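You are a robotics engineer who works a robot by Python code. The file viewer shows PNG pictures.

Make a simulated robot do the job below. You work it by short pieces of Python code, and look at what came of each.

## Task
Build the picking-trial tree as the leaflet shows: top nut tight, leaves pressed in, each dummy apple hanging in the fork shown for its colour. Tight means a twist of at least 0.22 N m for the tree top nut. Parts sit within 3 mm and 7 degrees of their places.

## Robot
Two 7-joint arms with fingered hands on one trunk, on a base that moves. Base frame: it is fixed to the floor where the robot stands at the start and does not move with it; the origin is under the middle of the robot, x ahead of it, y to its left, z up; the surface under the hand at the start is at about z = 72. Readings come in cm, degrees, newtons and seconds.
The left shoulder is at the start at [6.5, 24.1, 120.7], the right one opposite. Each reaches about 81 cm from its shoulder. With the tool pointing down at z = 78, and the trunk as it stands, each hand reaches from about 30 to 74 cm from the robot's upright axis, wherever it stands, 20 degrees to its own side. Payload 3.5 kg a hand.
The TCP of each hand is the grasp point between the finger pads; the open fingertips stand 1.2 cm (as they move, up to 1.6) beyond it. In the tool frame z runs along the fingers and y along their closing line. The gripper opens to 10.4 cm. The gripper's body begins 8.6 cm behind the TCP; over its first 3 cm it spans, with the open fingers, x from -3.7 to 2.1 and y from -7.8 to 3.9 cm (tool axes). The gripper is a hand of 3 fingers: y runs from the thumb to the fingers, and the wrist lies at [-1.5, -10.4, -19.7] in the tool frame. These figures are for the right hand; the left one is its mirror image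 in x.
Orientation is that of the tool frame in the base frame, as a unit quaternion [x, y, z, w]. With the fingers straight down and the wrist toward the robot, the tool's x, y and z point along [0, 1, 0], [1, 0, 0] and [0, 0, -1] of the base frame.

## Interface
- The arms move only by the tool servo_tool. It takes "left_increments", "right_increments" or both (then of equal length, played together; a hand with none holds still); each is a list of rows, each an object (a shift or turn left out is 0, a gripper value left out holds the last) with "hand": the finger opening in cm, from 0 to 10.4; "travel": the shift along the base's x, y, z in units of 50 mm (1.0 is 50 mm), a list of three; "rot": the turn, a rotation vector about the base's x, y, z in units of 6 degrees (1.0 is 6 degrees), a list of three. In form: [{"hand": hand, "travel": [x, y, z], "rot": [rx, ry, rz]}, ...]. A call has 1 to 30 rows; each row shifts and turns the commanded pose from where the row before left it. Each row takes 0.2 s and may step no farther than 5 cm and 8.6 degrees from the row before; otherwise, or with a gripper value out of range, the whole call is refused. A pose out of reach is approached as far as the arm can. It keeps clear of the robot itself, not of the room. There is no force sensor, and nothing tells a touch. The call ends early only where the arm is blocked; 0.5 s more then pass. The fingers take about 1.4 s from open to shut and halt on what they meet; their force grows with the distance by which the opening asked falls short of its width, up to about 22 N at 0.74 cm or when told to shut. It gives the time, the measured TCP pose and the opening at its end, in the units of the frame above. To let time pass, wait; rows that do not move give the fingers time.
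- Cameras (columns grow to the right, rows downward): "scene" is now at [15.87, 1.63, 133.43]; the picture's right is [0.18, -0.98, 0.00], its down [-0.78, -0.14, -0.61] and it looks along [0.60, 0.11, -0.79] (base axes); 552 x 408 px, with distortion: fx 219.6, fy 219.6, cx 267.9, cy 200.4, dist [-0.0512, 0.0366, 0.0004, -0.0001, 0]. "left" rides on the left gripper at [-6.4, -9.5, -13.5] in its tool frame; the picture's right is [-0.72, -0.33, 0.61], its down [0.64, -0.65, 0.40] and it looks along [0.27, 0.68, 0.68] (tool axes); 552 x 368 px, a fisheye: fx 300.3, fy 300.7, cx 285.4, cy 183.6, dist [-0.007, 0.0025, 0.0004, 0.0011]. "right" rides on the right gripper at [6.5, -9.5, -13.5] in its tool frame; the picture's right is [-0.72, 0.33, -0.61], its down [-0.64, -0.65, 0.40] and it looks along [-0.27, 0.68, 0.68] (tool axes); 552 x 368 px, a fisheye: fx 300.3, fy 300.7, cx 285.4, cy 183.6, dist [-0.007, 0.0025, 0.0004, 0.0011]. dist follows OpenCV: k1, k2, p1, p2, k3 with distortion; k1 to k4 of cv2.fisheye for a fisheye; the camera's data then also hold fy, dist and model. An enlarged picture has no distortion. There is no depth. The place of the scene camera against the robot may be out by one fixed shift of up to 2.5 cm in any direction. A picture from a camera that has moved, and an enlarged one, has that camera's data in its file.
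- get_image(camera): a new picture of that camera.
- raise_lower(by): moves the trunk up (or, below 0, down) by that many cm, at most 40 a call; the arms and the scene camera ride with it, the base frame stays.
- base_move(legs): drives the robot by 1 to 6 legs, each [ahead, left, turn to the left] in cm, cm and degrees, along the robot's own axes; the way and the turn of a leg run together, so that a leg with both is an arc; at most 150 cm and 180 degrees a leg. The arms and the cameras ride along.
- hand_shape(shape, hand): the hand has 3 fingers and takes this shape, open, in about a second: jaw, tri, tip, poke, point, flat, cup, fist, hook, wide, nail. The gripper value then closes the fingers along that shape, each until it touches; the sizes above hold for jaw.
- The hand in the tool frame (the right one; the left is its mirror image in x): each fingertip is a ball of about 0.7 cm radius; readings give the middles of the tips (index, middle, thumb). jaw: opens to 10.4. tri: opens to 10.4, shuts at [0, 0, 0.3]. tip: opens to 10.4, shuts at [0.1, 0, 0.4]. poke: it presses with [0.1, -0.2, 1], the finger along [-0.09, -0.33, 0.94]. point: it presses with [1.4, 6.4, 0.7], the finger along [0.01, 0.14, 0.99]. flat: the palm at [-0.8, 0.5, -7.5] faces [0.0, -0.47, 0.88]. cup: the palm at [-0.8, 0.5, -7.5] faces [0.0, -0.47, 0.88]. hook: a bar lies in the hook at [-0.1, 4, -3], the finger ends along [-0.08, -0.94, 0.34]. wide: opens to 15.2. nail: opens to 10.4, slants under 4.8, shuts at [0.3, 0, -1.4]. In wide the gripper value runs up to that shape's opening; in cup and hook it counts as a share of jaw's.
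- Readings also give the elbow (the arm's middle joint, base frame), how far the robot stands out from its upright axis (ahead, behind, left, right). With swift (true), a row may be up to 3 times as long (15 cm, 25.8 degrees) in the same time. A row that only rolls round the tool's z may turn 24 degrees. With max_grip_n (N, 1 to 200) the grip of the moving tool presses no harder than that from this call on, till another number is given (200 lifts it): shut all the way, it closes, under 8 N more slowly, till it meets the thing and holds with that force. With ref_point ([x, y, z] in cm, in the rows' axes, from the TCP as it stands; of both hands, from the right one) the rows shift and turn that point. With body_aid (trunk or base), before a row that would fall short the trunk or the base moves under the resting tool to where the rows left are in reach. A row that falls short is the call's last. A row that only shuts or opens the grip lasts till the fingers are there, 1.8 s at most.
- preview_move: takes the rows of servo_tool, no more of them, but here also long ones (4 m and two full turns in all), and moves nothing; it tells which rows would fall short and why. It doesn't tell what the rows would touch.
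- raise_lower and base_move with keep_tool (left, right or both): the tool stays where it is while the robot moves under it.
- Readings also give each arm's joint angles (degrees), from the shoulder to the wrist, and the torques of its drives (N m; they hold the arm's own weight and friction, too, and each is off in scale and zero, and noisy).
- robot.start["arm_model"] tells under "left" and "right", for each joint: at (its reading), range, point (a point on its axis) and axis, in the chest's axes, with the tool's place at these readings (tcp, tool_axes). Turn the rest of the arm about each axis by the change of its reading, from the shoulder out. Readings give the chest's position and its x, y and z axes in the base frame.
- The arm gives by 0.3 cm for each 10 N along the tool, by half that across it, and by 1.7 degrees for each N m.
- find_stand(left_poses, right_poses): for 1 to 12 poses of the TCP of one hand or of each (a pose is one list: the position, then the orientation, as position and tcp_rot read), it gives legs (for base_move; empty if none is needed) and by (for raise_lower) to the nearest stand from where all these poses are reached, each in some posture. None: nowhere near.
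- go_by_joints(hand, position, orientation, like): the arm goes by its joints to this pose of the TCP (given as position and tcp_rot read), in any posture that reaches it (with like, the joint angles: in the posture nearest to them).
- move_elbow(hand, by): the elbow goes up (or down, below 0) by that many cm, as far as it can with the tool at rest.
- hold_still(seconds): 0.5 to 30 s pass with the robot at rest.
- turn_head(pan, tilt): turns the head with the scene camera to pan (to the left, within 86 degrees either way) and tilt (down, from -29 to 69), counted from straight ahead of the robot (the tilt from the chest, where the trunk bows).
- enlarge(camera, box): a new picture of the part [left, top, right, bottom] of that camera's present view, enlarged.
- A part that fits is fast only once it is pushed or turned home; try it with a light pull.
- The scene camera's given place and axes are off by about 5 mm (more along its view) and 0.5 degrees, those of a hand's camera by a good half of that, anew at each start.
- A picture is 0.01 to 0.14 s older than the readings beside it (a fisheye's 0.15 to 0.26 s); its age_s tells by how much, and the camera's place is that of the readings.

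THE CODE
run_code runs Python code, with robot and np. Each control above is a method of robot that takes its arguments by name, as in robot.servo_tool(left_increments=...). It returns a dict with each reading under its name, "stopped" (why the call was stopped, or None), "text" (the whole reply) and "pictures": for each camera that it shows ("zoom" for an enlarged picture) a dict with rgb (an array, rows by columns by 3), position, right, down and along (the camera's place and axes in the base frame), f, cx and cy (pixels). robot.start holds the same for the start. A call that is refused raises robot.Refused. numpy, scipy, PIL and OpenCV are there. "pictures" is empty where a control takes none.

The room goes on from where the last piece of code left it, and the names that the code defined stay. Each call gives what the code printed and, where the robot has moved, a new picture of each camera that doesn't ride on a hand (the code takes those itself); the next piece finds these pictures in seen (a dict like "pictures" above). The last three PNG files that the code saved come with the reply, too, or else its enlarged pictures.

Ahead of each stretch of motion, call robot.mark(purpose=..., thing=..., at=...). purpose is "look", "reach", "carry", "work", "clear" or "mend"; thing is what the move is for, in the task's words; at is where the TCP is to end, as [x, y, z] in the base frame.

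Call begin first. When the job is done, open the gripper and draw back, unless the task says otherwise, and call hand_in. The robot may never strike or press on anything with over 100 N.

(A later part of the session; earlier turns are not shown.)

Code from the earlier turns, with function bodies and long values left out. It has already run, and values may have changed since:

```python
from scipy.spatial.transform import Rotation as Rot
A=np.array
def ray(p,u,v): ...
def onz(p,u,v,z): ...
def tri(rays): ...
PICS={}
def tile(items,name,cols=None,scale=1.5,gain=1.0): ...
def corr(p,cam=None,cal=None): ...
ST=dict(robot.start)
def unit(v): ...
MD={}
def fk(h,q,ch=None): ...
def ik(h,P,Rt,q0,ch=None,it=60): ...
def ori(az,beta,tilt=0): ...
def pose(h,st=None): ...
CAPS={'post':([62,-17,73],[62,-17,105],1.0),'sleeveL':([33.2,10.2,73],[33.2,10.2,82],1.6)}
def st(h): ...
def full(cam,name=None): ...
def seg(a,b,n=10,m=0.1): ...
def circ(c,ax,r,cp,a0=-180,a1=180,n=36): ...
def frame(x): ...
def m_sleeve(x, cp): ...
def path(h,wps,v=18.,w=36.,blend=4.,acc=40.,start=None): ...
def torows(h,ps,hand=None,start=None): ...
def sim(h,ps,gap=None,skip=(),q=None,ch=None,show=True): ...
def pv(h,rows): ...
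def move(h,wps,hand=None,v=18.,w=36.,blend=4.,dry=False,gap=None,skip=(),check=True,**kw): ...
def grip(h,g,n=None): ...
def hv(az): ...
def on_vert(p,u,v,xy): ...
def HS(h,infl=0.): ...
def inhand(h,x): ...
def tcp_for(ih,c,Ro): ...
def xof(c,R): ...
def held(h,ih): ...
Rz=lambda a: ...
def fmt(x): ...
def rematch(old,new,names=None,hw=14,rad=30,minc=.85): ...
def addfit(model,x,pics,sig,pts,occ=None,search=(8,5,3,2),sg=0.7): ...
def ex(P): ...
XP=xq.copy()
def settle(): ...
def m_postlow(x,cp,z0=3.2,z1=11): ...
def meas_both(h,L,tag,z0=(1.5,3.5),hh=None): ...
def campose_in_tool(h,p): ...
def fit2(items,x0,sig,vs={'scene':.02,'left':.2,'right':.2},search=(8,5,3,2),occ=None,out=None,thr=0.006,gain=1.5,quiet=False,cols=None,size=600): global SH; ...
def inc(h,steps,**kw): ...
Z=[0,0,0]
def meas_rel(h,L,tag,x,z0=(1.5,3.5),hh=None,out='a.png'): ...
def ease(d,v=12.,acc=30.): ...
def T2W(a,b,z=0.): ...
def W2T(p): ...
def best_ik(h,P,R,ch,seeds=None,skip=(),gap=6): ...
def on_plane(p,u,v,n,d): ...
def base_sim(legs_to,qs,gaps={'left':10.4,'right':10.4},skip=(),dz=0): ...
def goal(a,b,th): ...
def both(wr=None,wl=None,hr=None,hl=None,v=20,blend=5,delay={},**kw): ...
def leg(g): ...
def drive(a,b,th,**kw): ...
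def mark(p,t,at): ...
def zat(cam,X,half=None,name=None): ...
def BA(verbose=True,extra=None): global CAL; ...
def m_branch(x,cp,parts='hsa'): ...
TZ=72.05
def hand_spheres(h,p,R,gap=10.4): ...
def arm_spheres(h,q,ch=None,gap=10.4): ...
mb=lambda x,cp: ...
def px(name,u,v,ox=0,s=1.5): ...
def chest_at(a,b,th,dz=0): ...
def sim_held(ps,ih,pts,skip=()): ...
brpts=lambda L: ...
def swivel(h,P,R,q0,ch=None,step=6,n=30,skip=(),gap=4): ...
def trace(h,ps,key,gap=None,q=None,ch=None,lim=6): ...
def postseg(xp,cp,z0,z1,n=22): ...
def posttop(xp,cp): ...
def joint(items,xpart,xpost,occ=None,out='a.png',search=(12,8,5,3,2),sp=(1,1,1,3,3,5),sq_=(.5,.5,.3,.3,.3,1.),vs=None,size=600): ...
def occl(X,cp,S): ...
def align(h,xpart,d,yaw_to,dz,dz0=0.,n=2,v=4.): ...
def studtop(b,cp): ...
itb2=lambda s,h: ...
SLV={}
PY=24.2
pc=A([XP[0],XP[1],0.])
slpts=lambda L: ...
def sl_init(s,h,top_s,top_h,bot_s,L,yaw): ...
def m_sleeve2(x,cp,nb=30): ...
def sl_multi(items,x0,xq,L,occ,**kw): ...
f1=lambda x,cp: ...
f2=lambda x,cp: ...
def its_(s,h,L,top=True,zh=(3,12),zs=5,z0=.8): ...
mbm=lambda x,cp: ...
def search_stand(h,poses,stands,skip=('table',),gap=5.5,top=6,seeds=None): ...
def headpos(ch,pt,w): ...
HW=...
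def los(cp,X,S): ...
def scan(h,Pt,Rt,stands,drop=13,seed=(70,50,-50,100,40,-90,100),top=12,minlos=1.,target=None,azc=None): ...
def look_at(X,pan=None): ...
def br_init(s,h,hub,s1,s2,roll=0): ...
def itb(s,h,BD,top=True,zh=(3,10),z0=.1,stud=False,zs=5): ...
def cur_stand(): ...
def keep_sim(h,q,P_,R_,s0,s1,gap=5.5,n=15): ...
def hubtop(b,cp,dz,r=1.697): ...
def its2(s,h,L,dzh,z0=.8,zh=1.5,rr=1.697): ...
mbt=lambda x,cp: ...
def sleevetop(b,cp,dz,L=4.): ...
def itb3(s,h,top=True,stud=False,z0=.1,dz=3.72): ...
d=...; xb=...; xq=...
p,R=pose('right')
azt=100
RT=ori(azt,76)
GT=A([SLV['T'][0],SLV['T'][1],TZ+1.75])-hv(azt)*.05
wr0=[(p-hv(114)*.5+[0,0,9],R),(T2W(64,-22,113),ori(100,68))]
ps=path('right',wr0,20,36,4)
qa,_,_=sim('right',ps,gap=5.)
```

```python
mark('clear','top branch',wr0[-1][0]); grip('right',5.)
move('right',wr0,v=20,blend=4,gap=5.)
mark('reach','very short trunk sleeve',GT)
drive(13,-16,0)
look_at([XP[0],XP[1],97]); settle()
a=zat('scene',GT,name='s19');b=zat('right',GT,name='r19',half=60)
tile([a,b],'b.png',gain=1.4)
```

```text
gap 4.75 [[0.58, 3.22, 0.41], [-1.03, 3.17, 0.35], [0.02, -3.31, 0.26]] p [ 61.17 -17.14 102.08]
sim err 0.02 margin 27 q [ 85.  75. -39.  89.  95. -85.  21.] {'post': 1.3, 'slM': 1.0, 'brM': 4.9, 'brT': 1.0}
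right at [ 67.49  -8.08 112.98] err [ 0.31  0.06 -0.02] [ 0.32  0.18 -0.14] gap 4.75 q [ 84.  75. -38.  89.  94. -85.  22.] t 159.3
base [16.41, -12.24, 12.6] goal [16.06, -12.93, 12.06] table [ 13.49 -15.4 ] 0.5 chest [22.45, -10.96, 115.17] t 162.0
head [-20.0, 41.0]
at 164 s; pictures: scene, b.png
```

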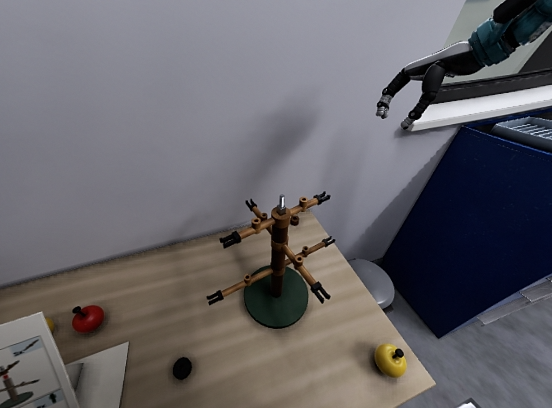

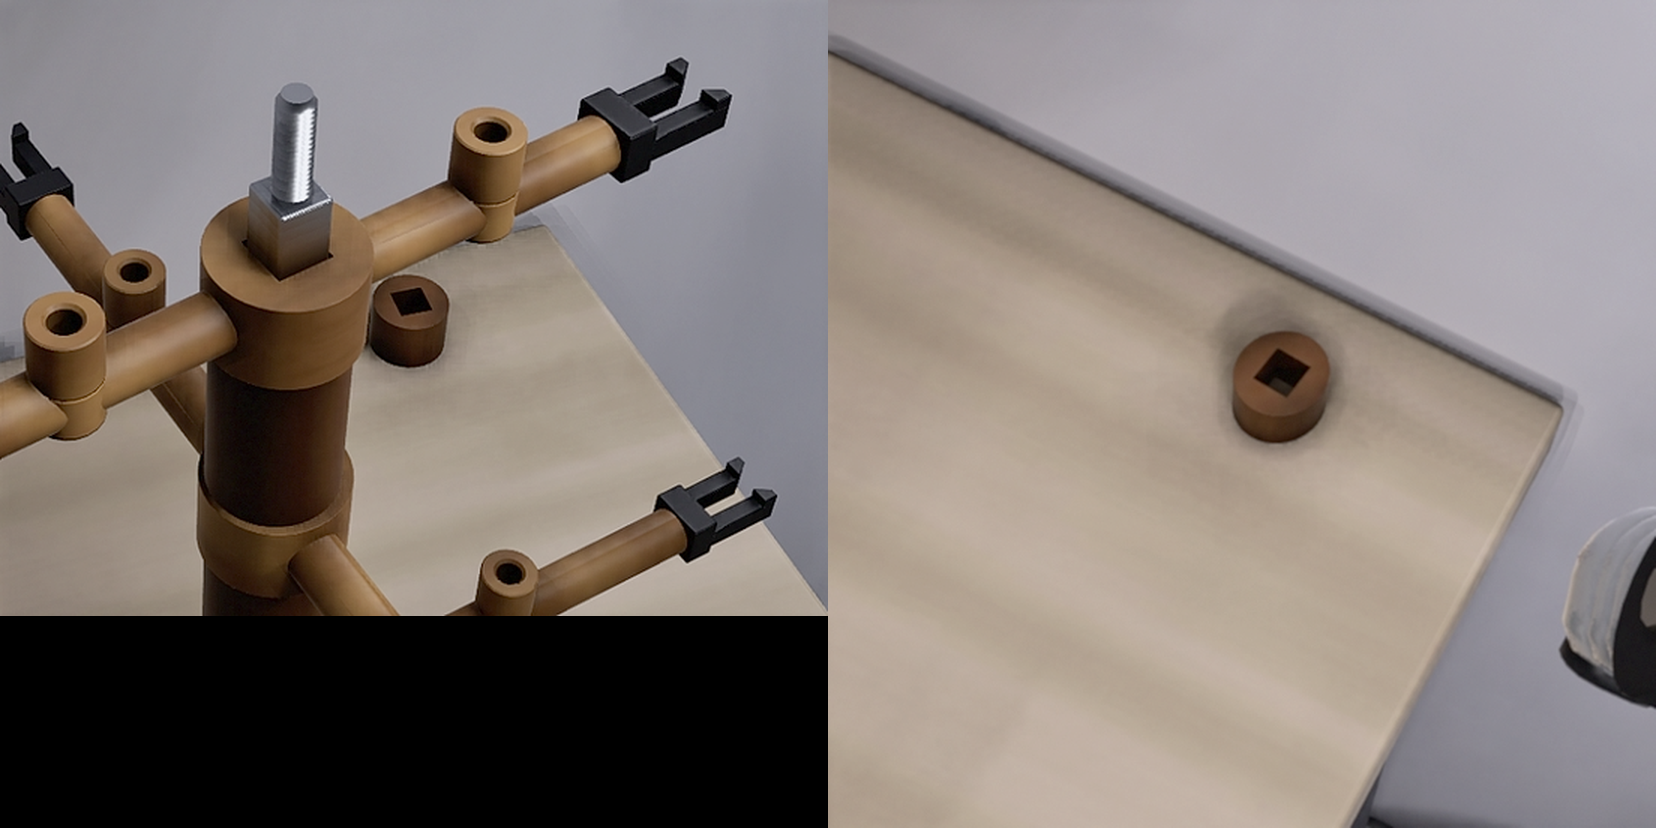

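```python
c_=corr(PICS['r19'])
print([fmt(W2T(onz(c_,(u-828)/1.5,v/1.5,TZ))) for u,v in((835,53),(1200,226),(1560,408),(1350,810))])
xT=fit2([('s19',m_sleeve),('r19',m_sleeve)],[*SLV['T'][:2],TZ,*SLV['T'][3:]],[.5,.5,.1,0,0,3,.1,0,0],vs={'scene':.2,'right':.05},search=(14,8,5,3,2)); print(W2T(xT[:3]))
```

```text
[[83.02, -25.04, 72.05], [83.15, -39.28, 72.05], [82.89, -53.49, 72.05], [68.7, -53.66, 72.05]]
fit [86.445, -27.638, 72.035, 0.0, 0.0, 7.771, 2.141, 1.49, 1.265]
  sd [0.058, 0.054, 0.083, 1.07, 0.019] inl ['93/106', '97/106'] {'right': [-0.01, -0.0, 0.01], 'scene': [0.1, 0.05, -0.11]}
[ 78.76 -45.09  72.03]
at 164 s; pictures: none, as the robot has not moved
```

```python
def vplane(name,pts,ox=0):
    c=corr(PICS[name]); out=[]
    for u,v in pts:
        o,d=ray(c,(u-ox+.5)/1.5-.5,(v+.5)/1.5-.5); out.append((W2T(o)[:2],unit(W2T(d)[:2])))
    return out
L=vplane('r3_app',[(862,6),(960,135),(1052,255)],828)+vplane('r5_app',[(115,5),(122,60),(129,115)])
M=np.zeros((2,2));b=np.zeros(2)
for o,d in L: Pj=np.eye(2)-np.outer(d,d);M+=Pj;b+=Pj@o; print(o,np.degrees(np.arctan2(d[1],d[0])).round(2))
print(np.linalg.solve(M,b))
a=zat('right',T2W(84,-62,30),half=90,name='r19w');b=zat('scene',T2W(84,-66,20),name='s19w');tile([a,b],'a.png',gain=1.5)
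```

```text
[ 48.49 -36.3 ] 75.21
[ 48.49 -36.3 ] 75.26
[ 48.49 -36.3 ] 75.29
[47.24 -8.5 ] 71.35
[47.24 -8.5 ] 71.38
[47.24 -8.5 ] 71.42
[ 86.4  107.74]
at 164 s; pictures: a.png
```

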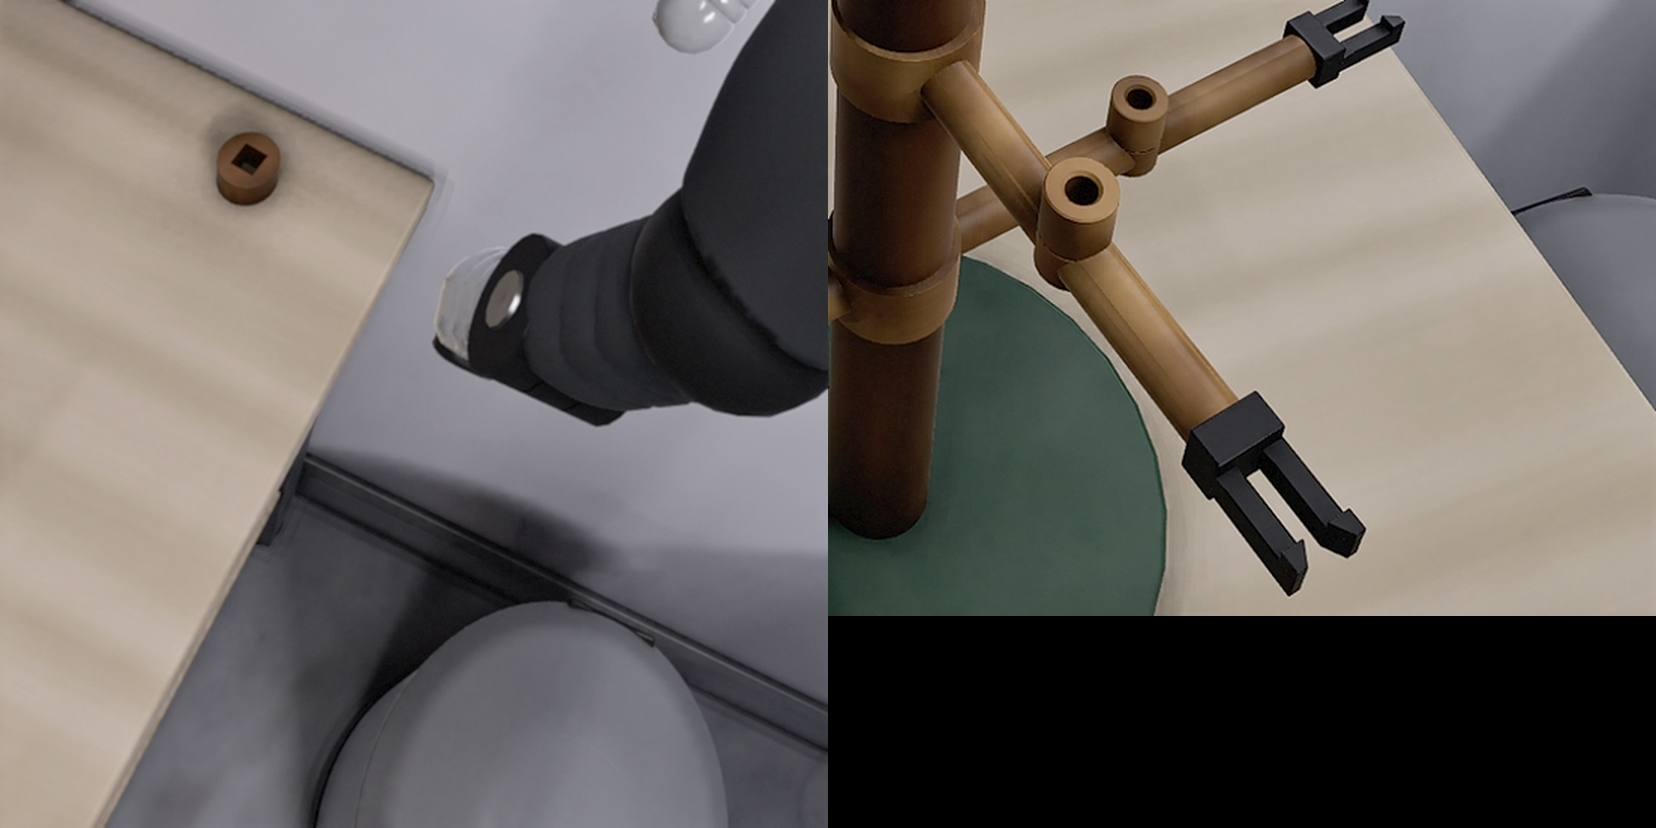

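```python
c_=corr(PICS['r19w']); print([fmt(W2T(onz(c_,u/1.5,v/1.5,0))) for u,v in((303,494),(480,578),(820,770))],[fmt(W2T(onz(c_,u/1.5,v/1.5,8))) for u,v in((308,453),(480,535),(820,718))])
GT=A([xT[0],xT[1],TZ+1.75])
for azt,b in((100,76),(80,72),(65,70)):
    RT=ori(azt,b); wr1=[(T2W(74,-53,96),RT),(GT+[0,0,9],RT),(GT,RT)]
    print(azt,b); move('right',wr1,v=18,blend=5,gap=4.8,dry=True,skip=('slT','table'))
```

```text
[[82.26, -52.1, 0.0], [82.44, -71.68, 0.0], [80.4, -109.79, 0.0]] [[83.86, -51.05, 8.0], [84.0, -69.27, 8.0], [82.68, -105.61, 8.0]]
100 76
sim err 0.01 margin 31 q [ 59.  40. -58.  62.  60. -39.  25.] {'wall': 1.5, 'brL': 5.8}
PREVIEW 15 every row is in reach
80 72
sim err 0.02 margin 31 q [ 57.  41. -61.  71.  37. -43.  65.] {'wall': 2.0, 'brL': 3.6, 'brT': 5.8}
PREVIEW 15 every row is in reach
65 70
sim err 0.01 margin 31 q [ 57.  40. -63.  74.  25. -51.  90.] {'wall': 2.6, 'brL': 2.0, 'brT': 3.4}
PREVIEW 15 every row is in reach
at 164 s; pictures: scene
```

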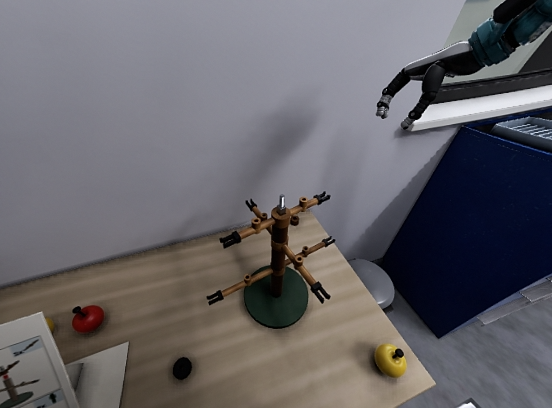

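```python
WALLd=83.9; azt=72; RT=ori(azt,68); GT=A([xT[0],xT[1],TZ+1.8])-hv(azt)*.1
wr1=[(T2W(74,-54,97),ori(85,68)),(GT+T2W(-1.5,-2.5,9),RT),(GT+T2W(-.5,-.8,3.8),RT)]
ps=path('right',wr1+[(GT,RT)],18,36,5); q,_,_=sim('right',ps,gap=4.3,skip=('slT','table')); trace('right',ps,'brL',4.3,lim=4)
wr2=[(GT+T2W(-.7,-1.2,6),RT),(T2W(75,-50,97),RT),(T2W(66,-42,112),ori(82,68)),(A([XP[0],XP[1],109.5]),ori(azt+16.5,68))]
q2,_,_=sim('right',path('right',wr2,20,36,5,start=(GT,RT)),gap=2.5,q=q,skip=('slT','table'))
print(los(A(full('scene')['position']),XP[:3]+[0,0,2],arm_spheres('right',q2,None,2.5)[28:]))
```

```text
sim err 0.01 margin 31 q [ 54.  41. -59.  74.  30. -44.  79.] {'wall': 1.4, 'brL': 2.6}
13 [ 86.4 -27.9  74.6] 3.2 sphere 54 [ 71.2 -34.7  93.    4.5]
14 [ 86.4 -27.7  73.8] 2.6 sphere 54 [ 71.2 -34.5  92.3   4.5]
sim err 0.01 margin 5 q [  91.   47.  -47.  139.   71. -106.  100.] {'wall': 1.5, 'post': 1.7, 'brL': 3.2, 'slM': 5.5, 'brT': 5.0}
2.2
at 164 s; pictures: none, as the robot has not moved
```

```python
move('right',wr1,v=18,blend=5,hand=4.4,gap=4.4,skip=('slT','table')); settle(); st('right')
zat('right',GT,name='r20',half=70)
xT2=fit2([('r20',m_sleeve)],xT,[1,1,.1,0,0,3,0,0,0],occ=HS('right',-.2),out='a.png',vs={'right':.01},search=(14,8,5,3,2),size=400); print('moved',xT2[:3]-xT[:3])
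tile([zat('scene',GT+[-5,0,12],half=70)],'b.png',gain=1.3)
```

```text
sim err 0.01 margin 31 q [ 56.  46. -58.  81.  33. -49.  78.] {'wall': 1.9, 'brL': 5.2}
right at [ 86.18 -28.45  77.55] err [ 0.09  0.17 -0.1 ] [ 0.12 -0.    0.02] gap 4.34 q [ 55.  45. -56.  80.  33. -50.  76.] t 167.1
right p [ 86.18 -28.43  77.54] z [ 0.12  0.36 -0.93] y [ 0.95 -0.31 -0.  ] gap 4.34 q [ 55.  45. -56.  80.  33. -50.  76.] elbow [ 51. -49. 100.] t 167.6
fit [86.411, -27.715, 72.225, 0.0, 0.0, 7.818, 2.141, 1.49, 1.265]
  sd [0.019, 0.011, 0.033, 0.693] inl ['62/72'] {'right': [0.0, 0.0, -0.0]}
moved [-0.03 -0.08  0.19]
at 168 s; pictures: scene, a.png, b.png
```

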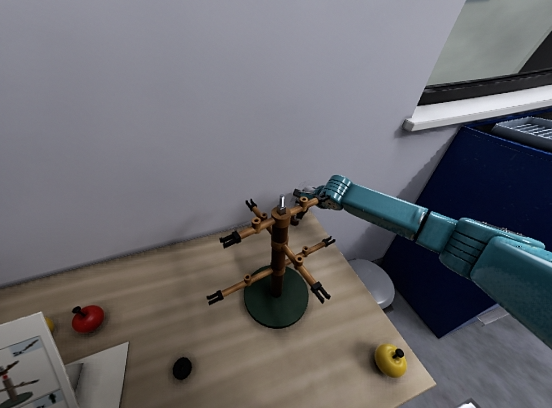

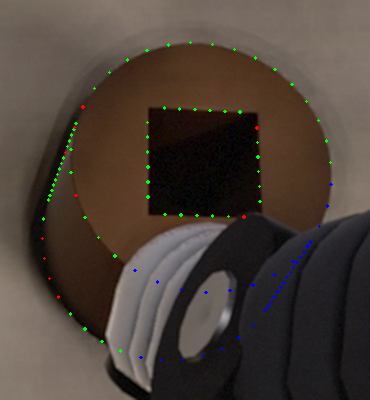

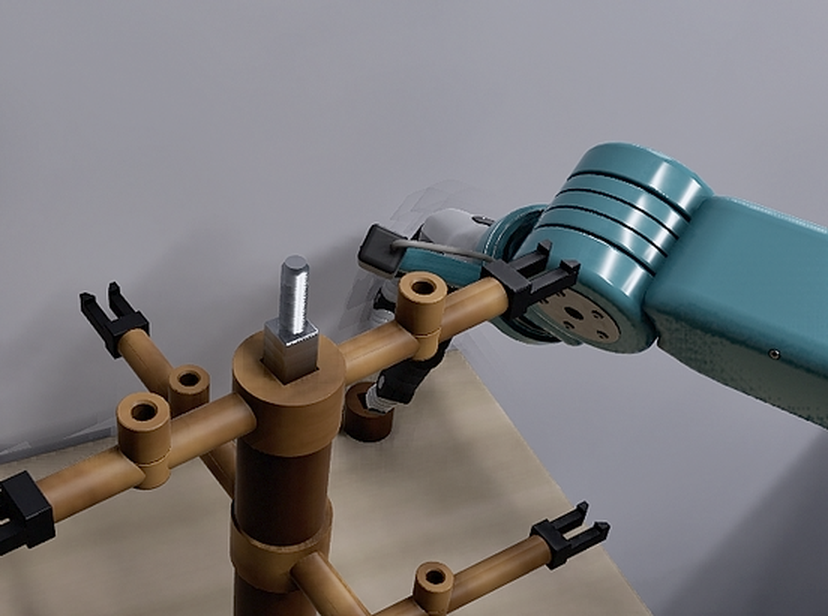

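```python
G=A([xT2[0],xT2[1],TZ+1.8])-hv(azt)*.15
move('right',[(G+[0,0,2.3],RT),(G,RT)],v=7,blend=1,gap=4.4,skip=('slT','table'))
grip('right',0,8); del CAPS['slT']
IH=inhand('right',[*xT2[:2],TZ+.05,0,0,xT2[5]]); p,R=pose('right')
for yw in(PY,PY+90):
    Pt,Rt=tcp_for(IH,[XP[0],XP[1],107.8],Rz(yw)); a_=azt+yw-xT2[5]
    wr2=[(p+T2W(-.7,-1.2,6),R),(T2W(75,-50,97),R),(T2W(66,-42,112),ori((azt+a_)/2,68)),(Pt+[1,-1,1],Rt),(Pt,Rt)]
    move('right',wr2+[(Pt-[0,0,5.5],Rt)],v=20,blend=5,dry=True,skip=('table',))
```

```text
sim err 0.01 margin 64 q [ 53.  41. -57.  74.  30. -45.  77.] {'wall': 1.5, 'brL': 2.5}
right at [ 86.5  -27.95  73.75] err [ 0.14 -0.09 -0.1 ] [-0.02  0.15  0.2 ] gap 4.34 q [ 54.  41. -58.  72.  31. -44.  77.] t 168.6
gap 2.35 [[0.6, 1.79, 0.4], [-1.11, 1.66, 0.5], [0.03, -2.15, 0.28]] p [ 86.51 -27.93  73.78]
sim err 0.02 margin 0 q [  81.   50.  -51.  144.   60. -101.  100.] {'wall': 1.5, 'post': -0.2, 'brL': 3.3, 'slM': 0.7, 'brT': -0.2}
PREVIEW 19 every row is in reach
sim err 0.01 margin 16 q [ 77.  42. -44. 101. 110. -93.  -9.] {'wall': 1.5, 'post': -0.2, 'brL': 3.2, 'slM': 0.7, 'brT': -0.1}
PREVIEW 26 every row is in reach
at 170 s; pictures: scene
```

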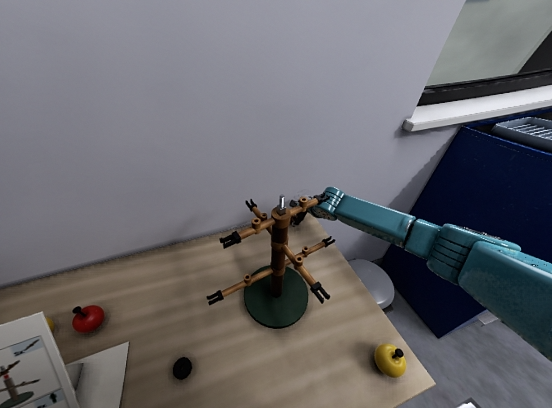

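```python
mark('carry','very short trunk sleeve',[XP[0],XP[1],104.2])
sim_held(path('right',wr2,20,40,5),IH,[(0,0,1.1,1.6)])
move('right',wr2,v=20,w=40,blend=5,skip=('table',)); settle()
a=zat('scene',XP[:3]+[0,0,3],name='s21');b=zat('right',XP[:3]+[0,0,3],name='r21',half=85)
tile([a,b],'b.png',gain=1.4); print(fmt(held('right',IH)))
```

```text
held {'table': 0.3, 'wall': 3.7, 'post': 0.3, 'slM': 4.6, 'brT': 4.2}
sim err 0.01 margin 16 q [ 85.  39. -43.  97. 114. -97.  -5.] {'wall': 1.5, 'post': 1.7, 'brL': 3.2, 'slM': 5.5, 'brT': 5.0}
right at [ 61.22 -17.03 109.6 ] err [-0.11 -0.11  0.12] [ 0.    0.25 -0.12] gap 2.2 q [ 85.  39. -43.  97. 114. -98.  -5.] t 174.9
[61.05, -17.2, 107.92, 0.12, 0.25, 114.06]
at 175 s; pictures: scene, b.png
```

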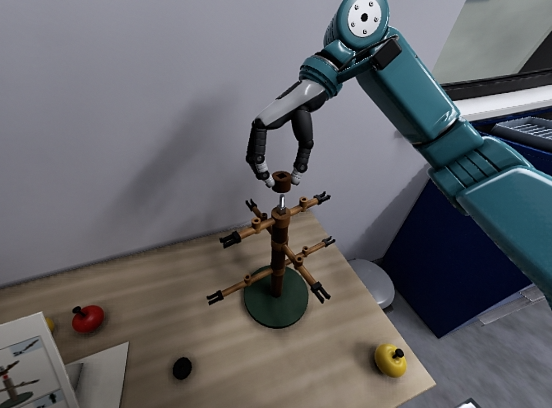

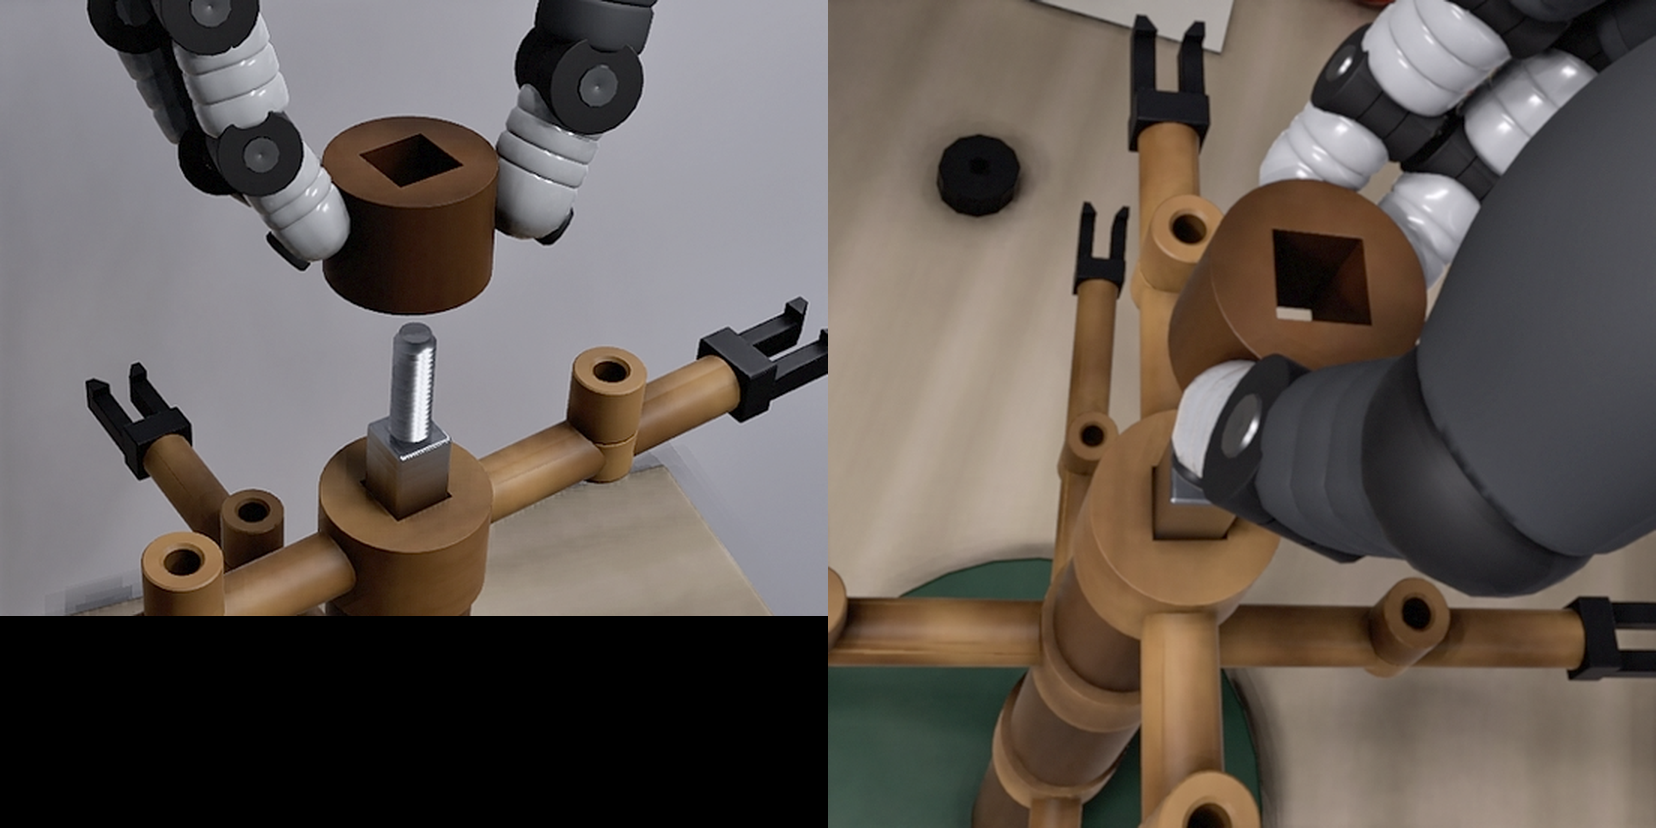

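```python
t,e=tri([px('s21',411,160),px('r21',1321,278,828)]); print(t,e)
t_=on_vert(corr(PICS['s21']),409/1.5,436/1.5,XP); print(t_)
def its4(s,h,top=True,stud=False):
    ex_=lambda b,cp:(studtop(b,cp) if stud else [])
    return [(s,lambda a,b,cp:m_sleeve2([*a,2.17,1.492,1.265],cp)+(posttop(b,cp) if top else [])+ex_(b,cp)+hubtop(b,cp,1.55)+(postseg(b,cp,.1,1.4,6) if top else [])),(h,lambda a,b,cp:m_sleeve2([*a,2.17,1.492,1.265],cp)+ex_(b,cp)+hubtop(b,cp,1.55))]
Rn=Rot.from_rotvec(np.radians([0,2.,0])).as_matrix()@Rz(PY+90)
xs,xq,d=joint(its4('s21','r21'),xof(t-Rn[:,2]*2.17,Rn),[*t_,0,0,PY],occ=HS('right',-.3),sq_=(.5,.5,.3,.1,.1,.3),size=700,sp=(1,1,1,5,5,5))
```

```text
[ 61.27 -16.98 110.1 ] [0.06541466147929735, 0.06541466147930046]
[ 61.13 -17.15 103.91]
fit [61.092, -17.108, 108.04, -0.288, 3.457, 114.537, 61.111, -17.327, 104.061, 0.052, -0.048, 24.165]
  sd [0.03, 0.032, 0.035, 0.147, 0.131, 0.569, 0.03, 0.031, 0.04, 0.084, 0.097, 0.294] inl ['169/190', '101/105'] {'right': [0.0, 0.01, -0.0], 'scene': [-0.07, -0.18, 0.06]}
OFFSET part-post [-0.01  0.22  3.98] tilt [-0.34  3.51] yaw 0.37
at 175 s; pictures: a.png
```

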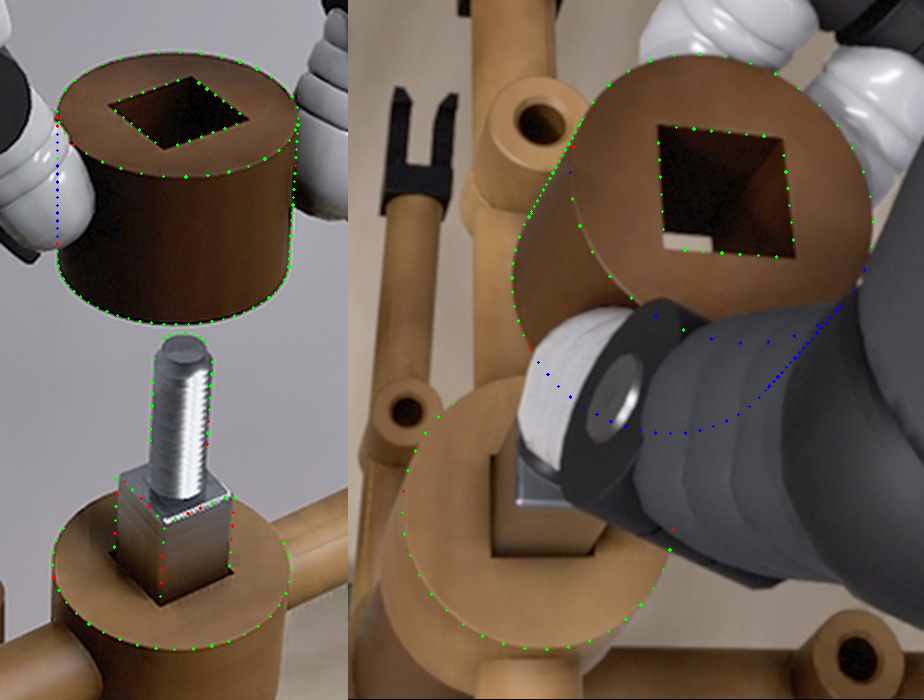

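```python
x0=align('right',xs,d,PY+90,-(d[2]-.35),dz0=-.9,n=3); settle()
zat('scene',XP[:3]+[0,0,1],name='s21');zat('right',XP[:3]+[0,0,1],name='r21',half=70)
xs,xq,d=joint(its4('s21','r21',False,True),x0,xq,occ=HS('right',-.3),sq_=(.5,.5,.1,.1,.1,.3),size=600)
```

```text
right at [ 61.29 -17.16 105.94] gap 2.2 tq [12.41, 2.4, 5.66, 0.98, 0.39, 0.67, 0.06]
fit [61.097, -17.124, 104.391, 0.312, 0.073, 113.816, 61.074, -17.205, 104.068, 0.086, -0.107, 24.165]
  sd [0.03, 0.033, 0.032, 0.152, 0.114, 0.493, 0.03, 0.031, 0.033, 0.074, 0.073, 0.3] inl ['144/153', '108/115'] {'right': [0.0, 0.0, -0.0], 'scene': [-0.1, -0.06, 0.06]}
OFFSET part-post [0.02 0.08 0.32] tilt [0.23 0.18] yaw -0.35
at 178 s; pictures: scene, a.png
```

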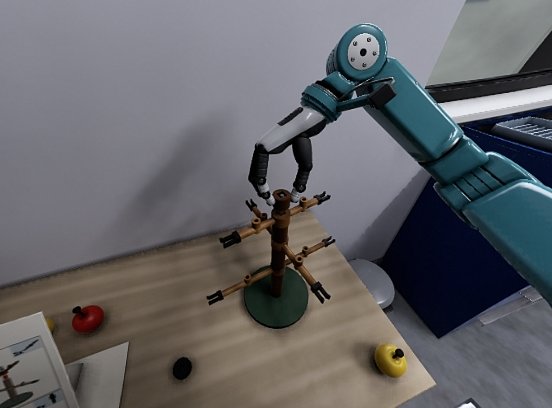

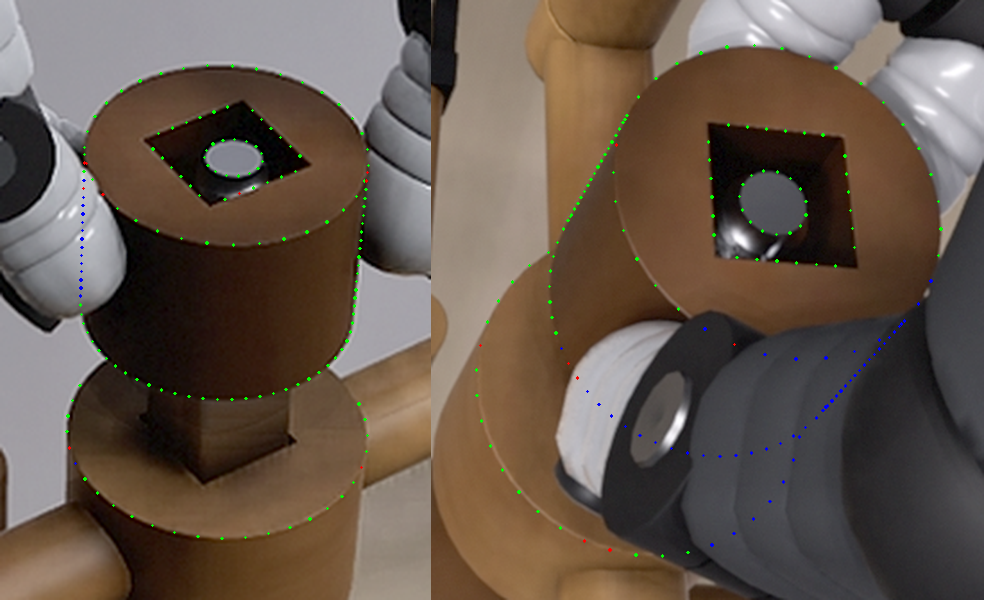

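```python
inc('right',[([-d[0],-d[1],0],Z,1),([0,0,-.7],Z,3),([0,0,-1.1],Z,3)]); settle()
zat('scene',XP[:3]+[0,0,0],name='s21');zat('right',XP[:3]+[0,0,0],name='r21',half=70)
xs,xq,d=joint(its4('s21','r21',False,True),[xq[0],xq[1],xs[2]-1.8,0,0,PY+90],xq,occ=HS('right',-.3),sq_=(.5,.5,.1,.1,.1,.3),size=600)
zat('scene',[47.6,5,73],name='s22');tile([PICS['s22']],'b.png',gain=2)
```

```text
right at [ 61.08 -17.23 104.12] gap 2.11 tq [11.4, 2.6, 4.38, 1.37, 0.53, 0.0, 0.1]
fit [60.79, -17.419, 102.543, -2.124, 2.916, 112.117, 60.942, -17.271, 104.055, 0.087, -0.137, 24.165]
  sd [0.03, 0.036, 0.039, 0.227, 0.237, 0.663, 0.03, 0.036, 0.039, 0.085, 0.08, 0.3] inl ['104/150', '53/94'] {'right': [0.01, 0.01, -0.0], 'scene': [-0.25, -0.12, 0.06]}
OFFSET part-post [-0.16 -0.15 -1.51] tilt [-2.21  3.05] yaw -2.05
at 180 s; pictures: scene, a.png, b.png
```

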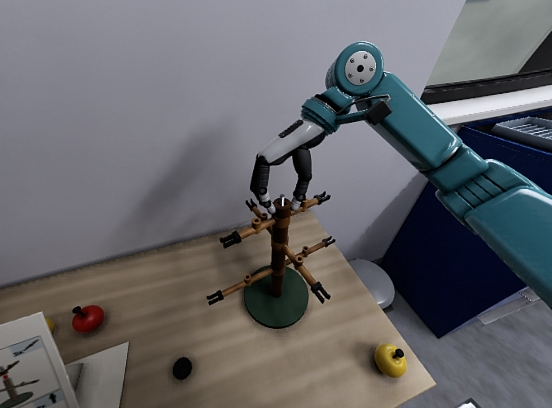

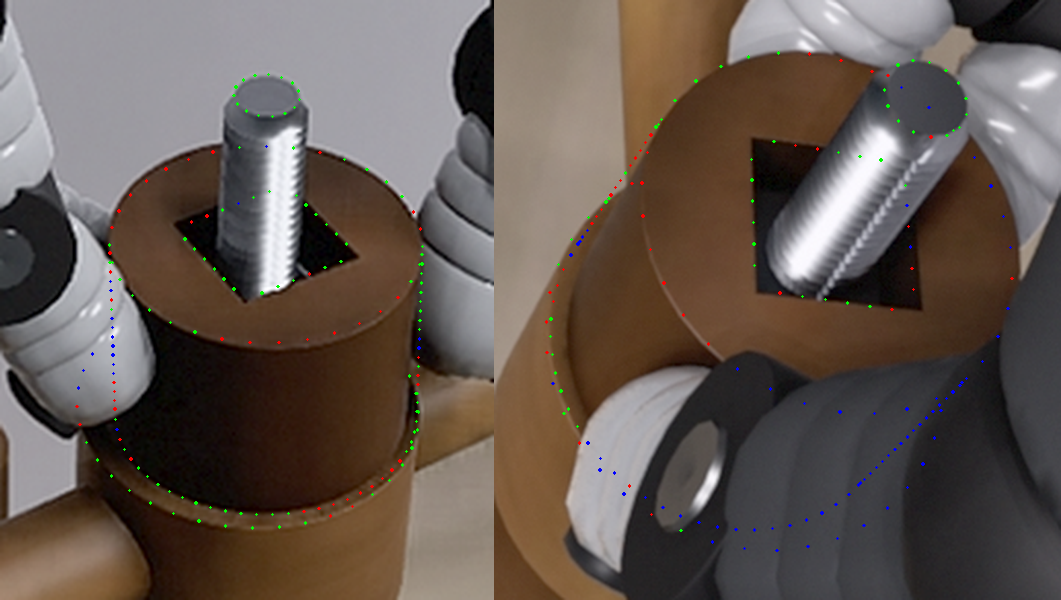

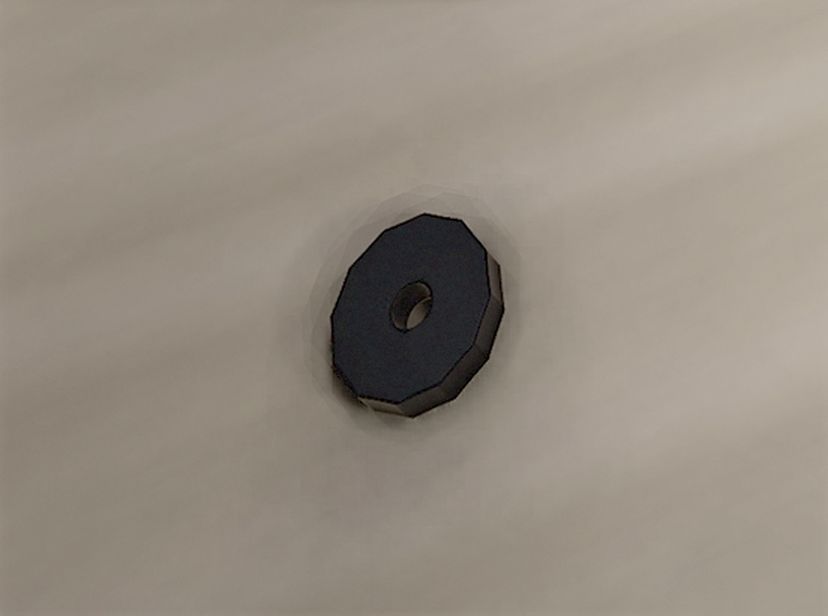

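```python
def m_nut(x,cp,bottom=True):
    # bottom centre, tilts, yaw, height, radius, hole
    c,R=frame(x); z=R[:,2]; top=c+z*x[6]; V=[R@hv(30*k)*x[7] for k in range(12)]; L=[seg(top+V[k],top+V[(k+1)%12],3,.2) for k in range(12)]
    L.append(circ(top,z,x[8],cp,n=16))
    if bottom:
        for k in range(12):
            n=unit(V[k]+V[(k+1)%12])
            if n@unit((cp-c)*[1,1,0])>.2: L.append(seg(c+V[k],c+V[(k+1)%12],3,.2))
    return L
best=None
for yw in(0,10,20):
    x=fit2([('s22',m_nut),('l_nut',m_nut),('r4_hub',m_nut),('s5_hub',m_nut)][:1],[47.64,4.93,TZ,0,0,yw,1.4,1.8,.43],[1,1,.01,0,0,10,.3,.2,.05],vs={'scene':.01},search=(12,8,5,3,2),out='a.png',size=300)
xn=x
PN=A([XP[0],XP[1],107.])
def rollrange(sd,seed,az0=110,P_=PN):
    ch=chest_at(*sd); q0,e=ik('right',P_,ori(az0,90),seed,ch); m=MD['right']; out=[]
    if e>.1: return None
    cp=headpos(ch,(-20,45),HW); hd=99
    for s in(1,-1):
        q=q0.copy(); az=az0
        while abs(az-az0)<260:
            q2,e=ik('right',P_,ori(az+s*8,90),q,ch)
            if e>.1 or min((q2-m['rng'][:,0]).min(),(m['rng'][:,1]-q2).min())<3: break
            q=q2; az+=s*8; S=arm_spheres('right',q,ch,3); hd=min(hd,(np.linalg.norm(S[:-20,:3]-cp,axis=1)-S[:-20,3]).min())
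        out.append((az,q.round(0).tolist()))
    return out[0][0]-out[1][0],out,round(hd)
for dz in(-6,6,14,22,30):
    for seed in([80,45,-50,110,80,-90,40],[60,50,-80,100,40,-70,60]): print(dz,rollrange((13.5,-15.4,.5,dz),seed))
```

```text
fit [47.603, 4.952, 72.05, 0.0, 0.0, -0.647, 1.422, 1.81, 0.436]
  sd [0.013, 0.014, 0.01, 0.856, 0.034, 0.005, 0.008] inl ['62/67'] {'scene': [0.0, -0.0, -0.0]}
fit [47.603, 4.952, 72.05, 0.0, 0.0, -0.56, 1.422, 1.81, 0.435]
  sd [0.013, 0.014, 0.01, 0.854, 0.034, 0.005, 0.008] inl ['62/67'] {'scene': [0.0, -0.0, -0.0]}
Traceback (most recent call last):
  File "code114", line 13, in <module>
    x=fit2([('s22',m_nut),('l_nut',m_nut),('r4_hub',m_nut),('s5_hub',m_nut)][:1],[47.64,4.93,TZ,0,0,yw,1.4,1.8,.43],[1,1,.01,0,0,10,.3,.2,.05],vs={'scene':.01},search=(12,8,5,3,2),out='a.png',size=300)
  File "code29", line 36, in fit2
    s=least_squares(f,np.r_[x[fr],sh.ravel()],x_scale='jac',max_nfev=20); x[fr]=s.x[:nf]; sh=s.x[nf:].reshape(-1,3)
  File "code29", line 32, in f
    e=((proj(cam(i,s_),np.vstack(M(xx,i)))-E)*N).sum(1)[ok]
        ~~~~~~~~~~~~~~~~~~~~~~~~~~~~~~~~~~^~
ValueError: operands could not be broadcast together with shapes (67,2) (70,2)
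at 180 s; pictures: a.png
```

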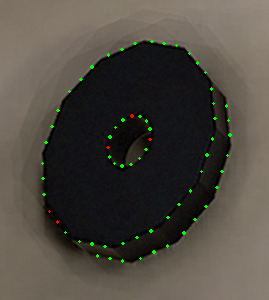

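```python
xn=A([47.603,4.952,72.05,0,0,-.6,1.42,1.81,.436])
def m_nut(x,cp,bottom=True):
    c,R=frame(x); z=R[:,2]; top=c+z*x[6]; V=[R@hv(30*k)*x[7] for k in range(13)]; L=[seg(top+V[k],top+V[k+1],3,.2) for k in range(12)]
    L.append(circ(top,z,x[8],cp,n=16))
    if bottom:
        u=unit((cp-c)*[1,1,0]); ks=np.argsort([-(V[k]+V[k+1])@u for k in range(12)])[:5]
        for k in sorted(ks): L.append(seg(c+V[k],c+V[k+1],4,.15))
    return L
PN=A([XP[0],XP[1],107.])
def rollrange(sd,seed,az0=110,P_=PN):
    ch=chest_at(*sd); q0,e=ik('right',P_,ori(az0,90),seed,ch); m=MD['right']; out=[]
    if e>.1: return None
    cp=headpos(ch,(-20,45),HW); hd=99
    for s in(1,-1):
        q=q0.copy(); az=az0
        while abs(az-az0)<260:
            q2,e=ik('right',P_,ori(az+s*8,90),q,ch)
            if e>.1 or min((q2-m['rng'][:,0]).min(),(m['rng'][:,1]-q2).min())<3: break
            q=q2; az+=s*8; S=arm_spheres('right',q,ch,3); hd=min(hd,(np.linalg.norm(S[:-20,:3]-cp,axis=1)-S[:-20,3]).min())
        out.append((az,q.round(0).tolist()))
    return out[0][0]-out[1][0],out,round(hd)
for dz in(-6,6,14,22,30):
    for seed in([80,45,-50,110,80,-90,40],[60,50,-80,100,40,-70,60]): print(dz,rollrange((13.5,-15.4,.5,dz),seed))
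```

```text
-6 (120, [(230, [86.0, 31.0, -45.0, 94.0, 116.0, -111.0, -54.0]), (110, [94.0, 40.0, -54.0, 134.0, 70.0, -110.0, 73.0])], 13)
-6 (120, [(230, [87.0, 32.0, -47.0, 94.0, 117.0, -109.0, -55.0]), (110, [96.0, 41.0, -56.0, 134.0, 71.0, -109.0, 74.0])], 13)
6 (160, [(254, [79.0, 28.0, -66.0, 79.0, 112.0, -110.0, -93.0]), (94, [72.0, 38.0, -66.0, 131.0, 44.0, -109.0, 84.0])], 21)
6 (168, [(262, [82.0, 26.0, -71.0, 77.0, 113.0, -112.0, -101.0]), (94, [76.0, 39.0, -71.0, 131.0, 46.0, -106.0, 87.0])], 21)
14 (192, [(270, [75.0, 20.0, -79.0, 63.0, 106.0, -109.0, -120.0]), (78, [57.0, 32.0, -70.0, 120.0, 27.0, -110.0, 93.0])], 29)
14 (200, [(278, [79.0, 18.0, -85.0, 62.0, 108.0, -110.0, -128.0]), (78, [62.0, 33.0, -76.0, 120.0, 32.0, -108.0, 98.0])], 29)
22 (256, [(318, [76.0, 8.0, -99.0, 57.0, 93.0, -109.0, -165.0]), (62, [44.0, 24.0, -67.0, 108.0, 13.0, -112.0, 101.0])], 35)
22 (256, [(318, [78.0, 8.0, -104.0, 57.0, 98.0, -106.0, -165.0]), (62, [51.0, 26.0, -76.0, 108.0, 20.0, -110.0, 108.0])], 35)
30 (264, [(302, [68.0, -1.0, -105.0, 31.0, 100.0, -100.0, -167.0]), (38, [34.0, 12.0, -59.0, 86.0, 0.0, -112.0, 113.0])], 41)
30 (264, [(302, [70.0, -1.0, -112.0, 31.0, 106.0, -98.0, -167.0]), (38, [40.0, 15.0, -69.0, 86.0, 11.0, -111.0, 121.0])], 41)
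at 180 s; pictures: none, as the robot has not moved
```

```python
import inspect
s=full('scene'); l=full('left'); r=full('right')
print(type(s))
print(ST['text'][:1800])
```

```text
<class 'dict'>
t: 0.0
left_position: [35.71, 36.61, 100.78]
left_tcp_rot: [0.707, 0.707, 0.0, 0.0]
left_finger_gap: 10.36
left_shape: jaw
left_fingertips: [[-0.61, 5.76, 0.28], [1.03, 5.91, 0.41], [-0.02, -5.86, 0.18]]
left_joint angles: [-0.4, 49.9, 29.9, 143.8, 56.7, -100.0, 25.7]
left_joint torques: [4.06, 7.73, 3.53, 1.8, -0.24, 0.57, 0.03]
left_elbow: [6.68, 47.91, 102.24]
right_position: [47.38, -0.45, 101.76]
right_tcp_rot: [0.707, 0.707, 0.0, 0.0]
right_finger_gap: 10.34
right_shape: jaw
right_fingertips: [[0.59, 5.74, 0.3], [-1.08, 5.87, 0.42], [0.02, -5.86, 0.13]]
right_joint angles: [80.8, 13.8, -71.9, 111.1, -139.1, 106.5, -99.0]
right_joint torques: [13.5, -0.61, 6.13, 1.63, -0.64, -0.03, 0.08]
right_elbow: [35.22, -28.72, 113.49]
trunk travel left (down, up): [-30.4, 45.0]
robot x, y, heading: [-0.01, 0.2, 0.0]
stands out: [54.9, 24.0, 55.7, 34.8]
chest position: [4.43, -0.11, 120.97]
chest axes: [[0.9922, 0.0, -0.1243], [0.0, 1.0, 0.0], [0.1243, 0.0, 0.9922]]
head pan, tilt: [10.2, 52.2]
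at 180 s; pictures: none, as the robot has not moved
```

```python
tile([s,r,l],'a.png',cols=2,gain=1.3)
print({k:v for k,v in ST.items() if k not in('text','pictures','arm_model')})
```

```text
{'stopped': None, 't': 180.1, 'left_position': [49.79, 25.71, 110.12], 'left_tcp_rot': [0.626, 0.78, 0.0, -0.001], 'left_finger_gap': 10.38, 'left_shape': 'jaw', 'left_fingertips': [[-0.61, 5.76, 0.28], [1.03, 5.91, 0.41], [-0.02, -5.86, 0.18]], 'left_joint angles': [73.5, 61.4, -19.2, 134.5, 77.8, -114.6, 53.1], 'left_joint torques': [8.14, 3.36, 3.71, -0.78, -0.45, 0.39, 0.01], 'left_elbow': [27.88, 41.71, 110.22], 'right_position': [61.08, -17.23, 104.13], 'right_tcp_rot': [0.017, 0.987, 0.009, -0.161], 'right_finger_gap': 2.11, 'right_shape': 'jaw', 'right_fingertips': [[0.6, 1.79, 0.4], [-1.19, 1.7, 0.43], [0.14, -1.97, 0.33]], 'right_joint angles': [76.5, 43.4, -42.6, 104.6, 108.1, -91.9, -9.2], 'right_joint torques': [12.0, 2.33, 4.91, 1.48, 0.61, -0.14, 0.08], 'right_elbow': [55.47, -47.98, 107.42], 'trunk travel left (down, up)': [-24.6, 50.8], 'robot x, y, heading': [16.42, -12.28, 12.6], 'stands out': [52.7, 24.0, 57.8, 51.1], 'chest position': [22.35, -10.97, 115.2], 'chest axes': [[0.9612, 0.2133, -0.1748], [-0.2167, 0.9762, -0.0002], [0.1707, 0.0381, 0.9846]], 'head pan, tilt': [-20.0, 41.0], "right joints allow a turn about the tool's z of": [210.0, -110.0], "left joints allow a turn about the tool's z of": [220.0, -130.0]}
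at 180 s; pictures: a.png
```

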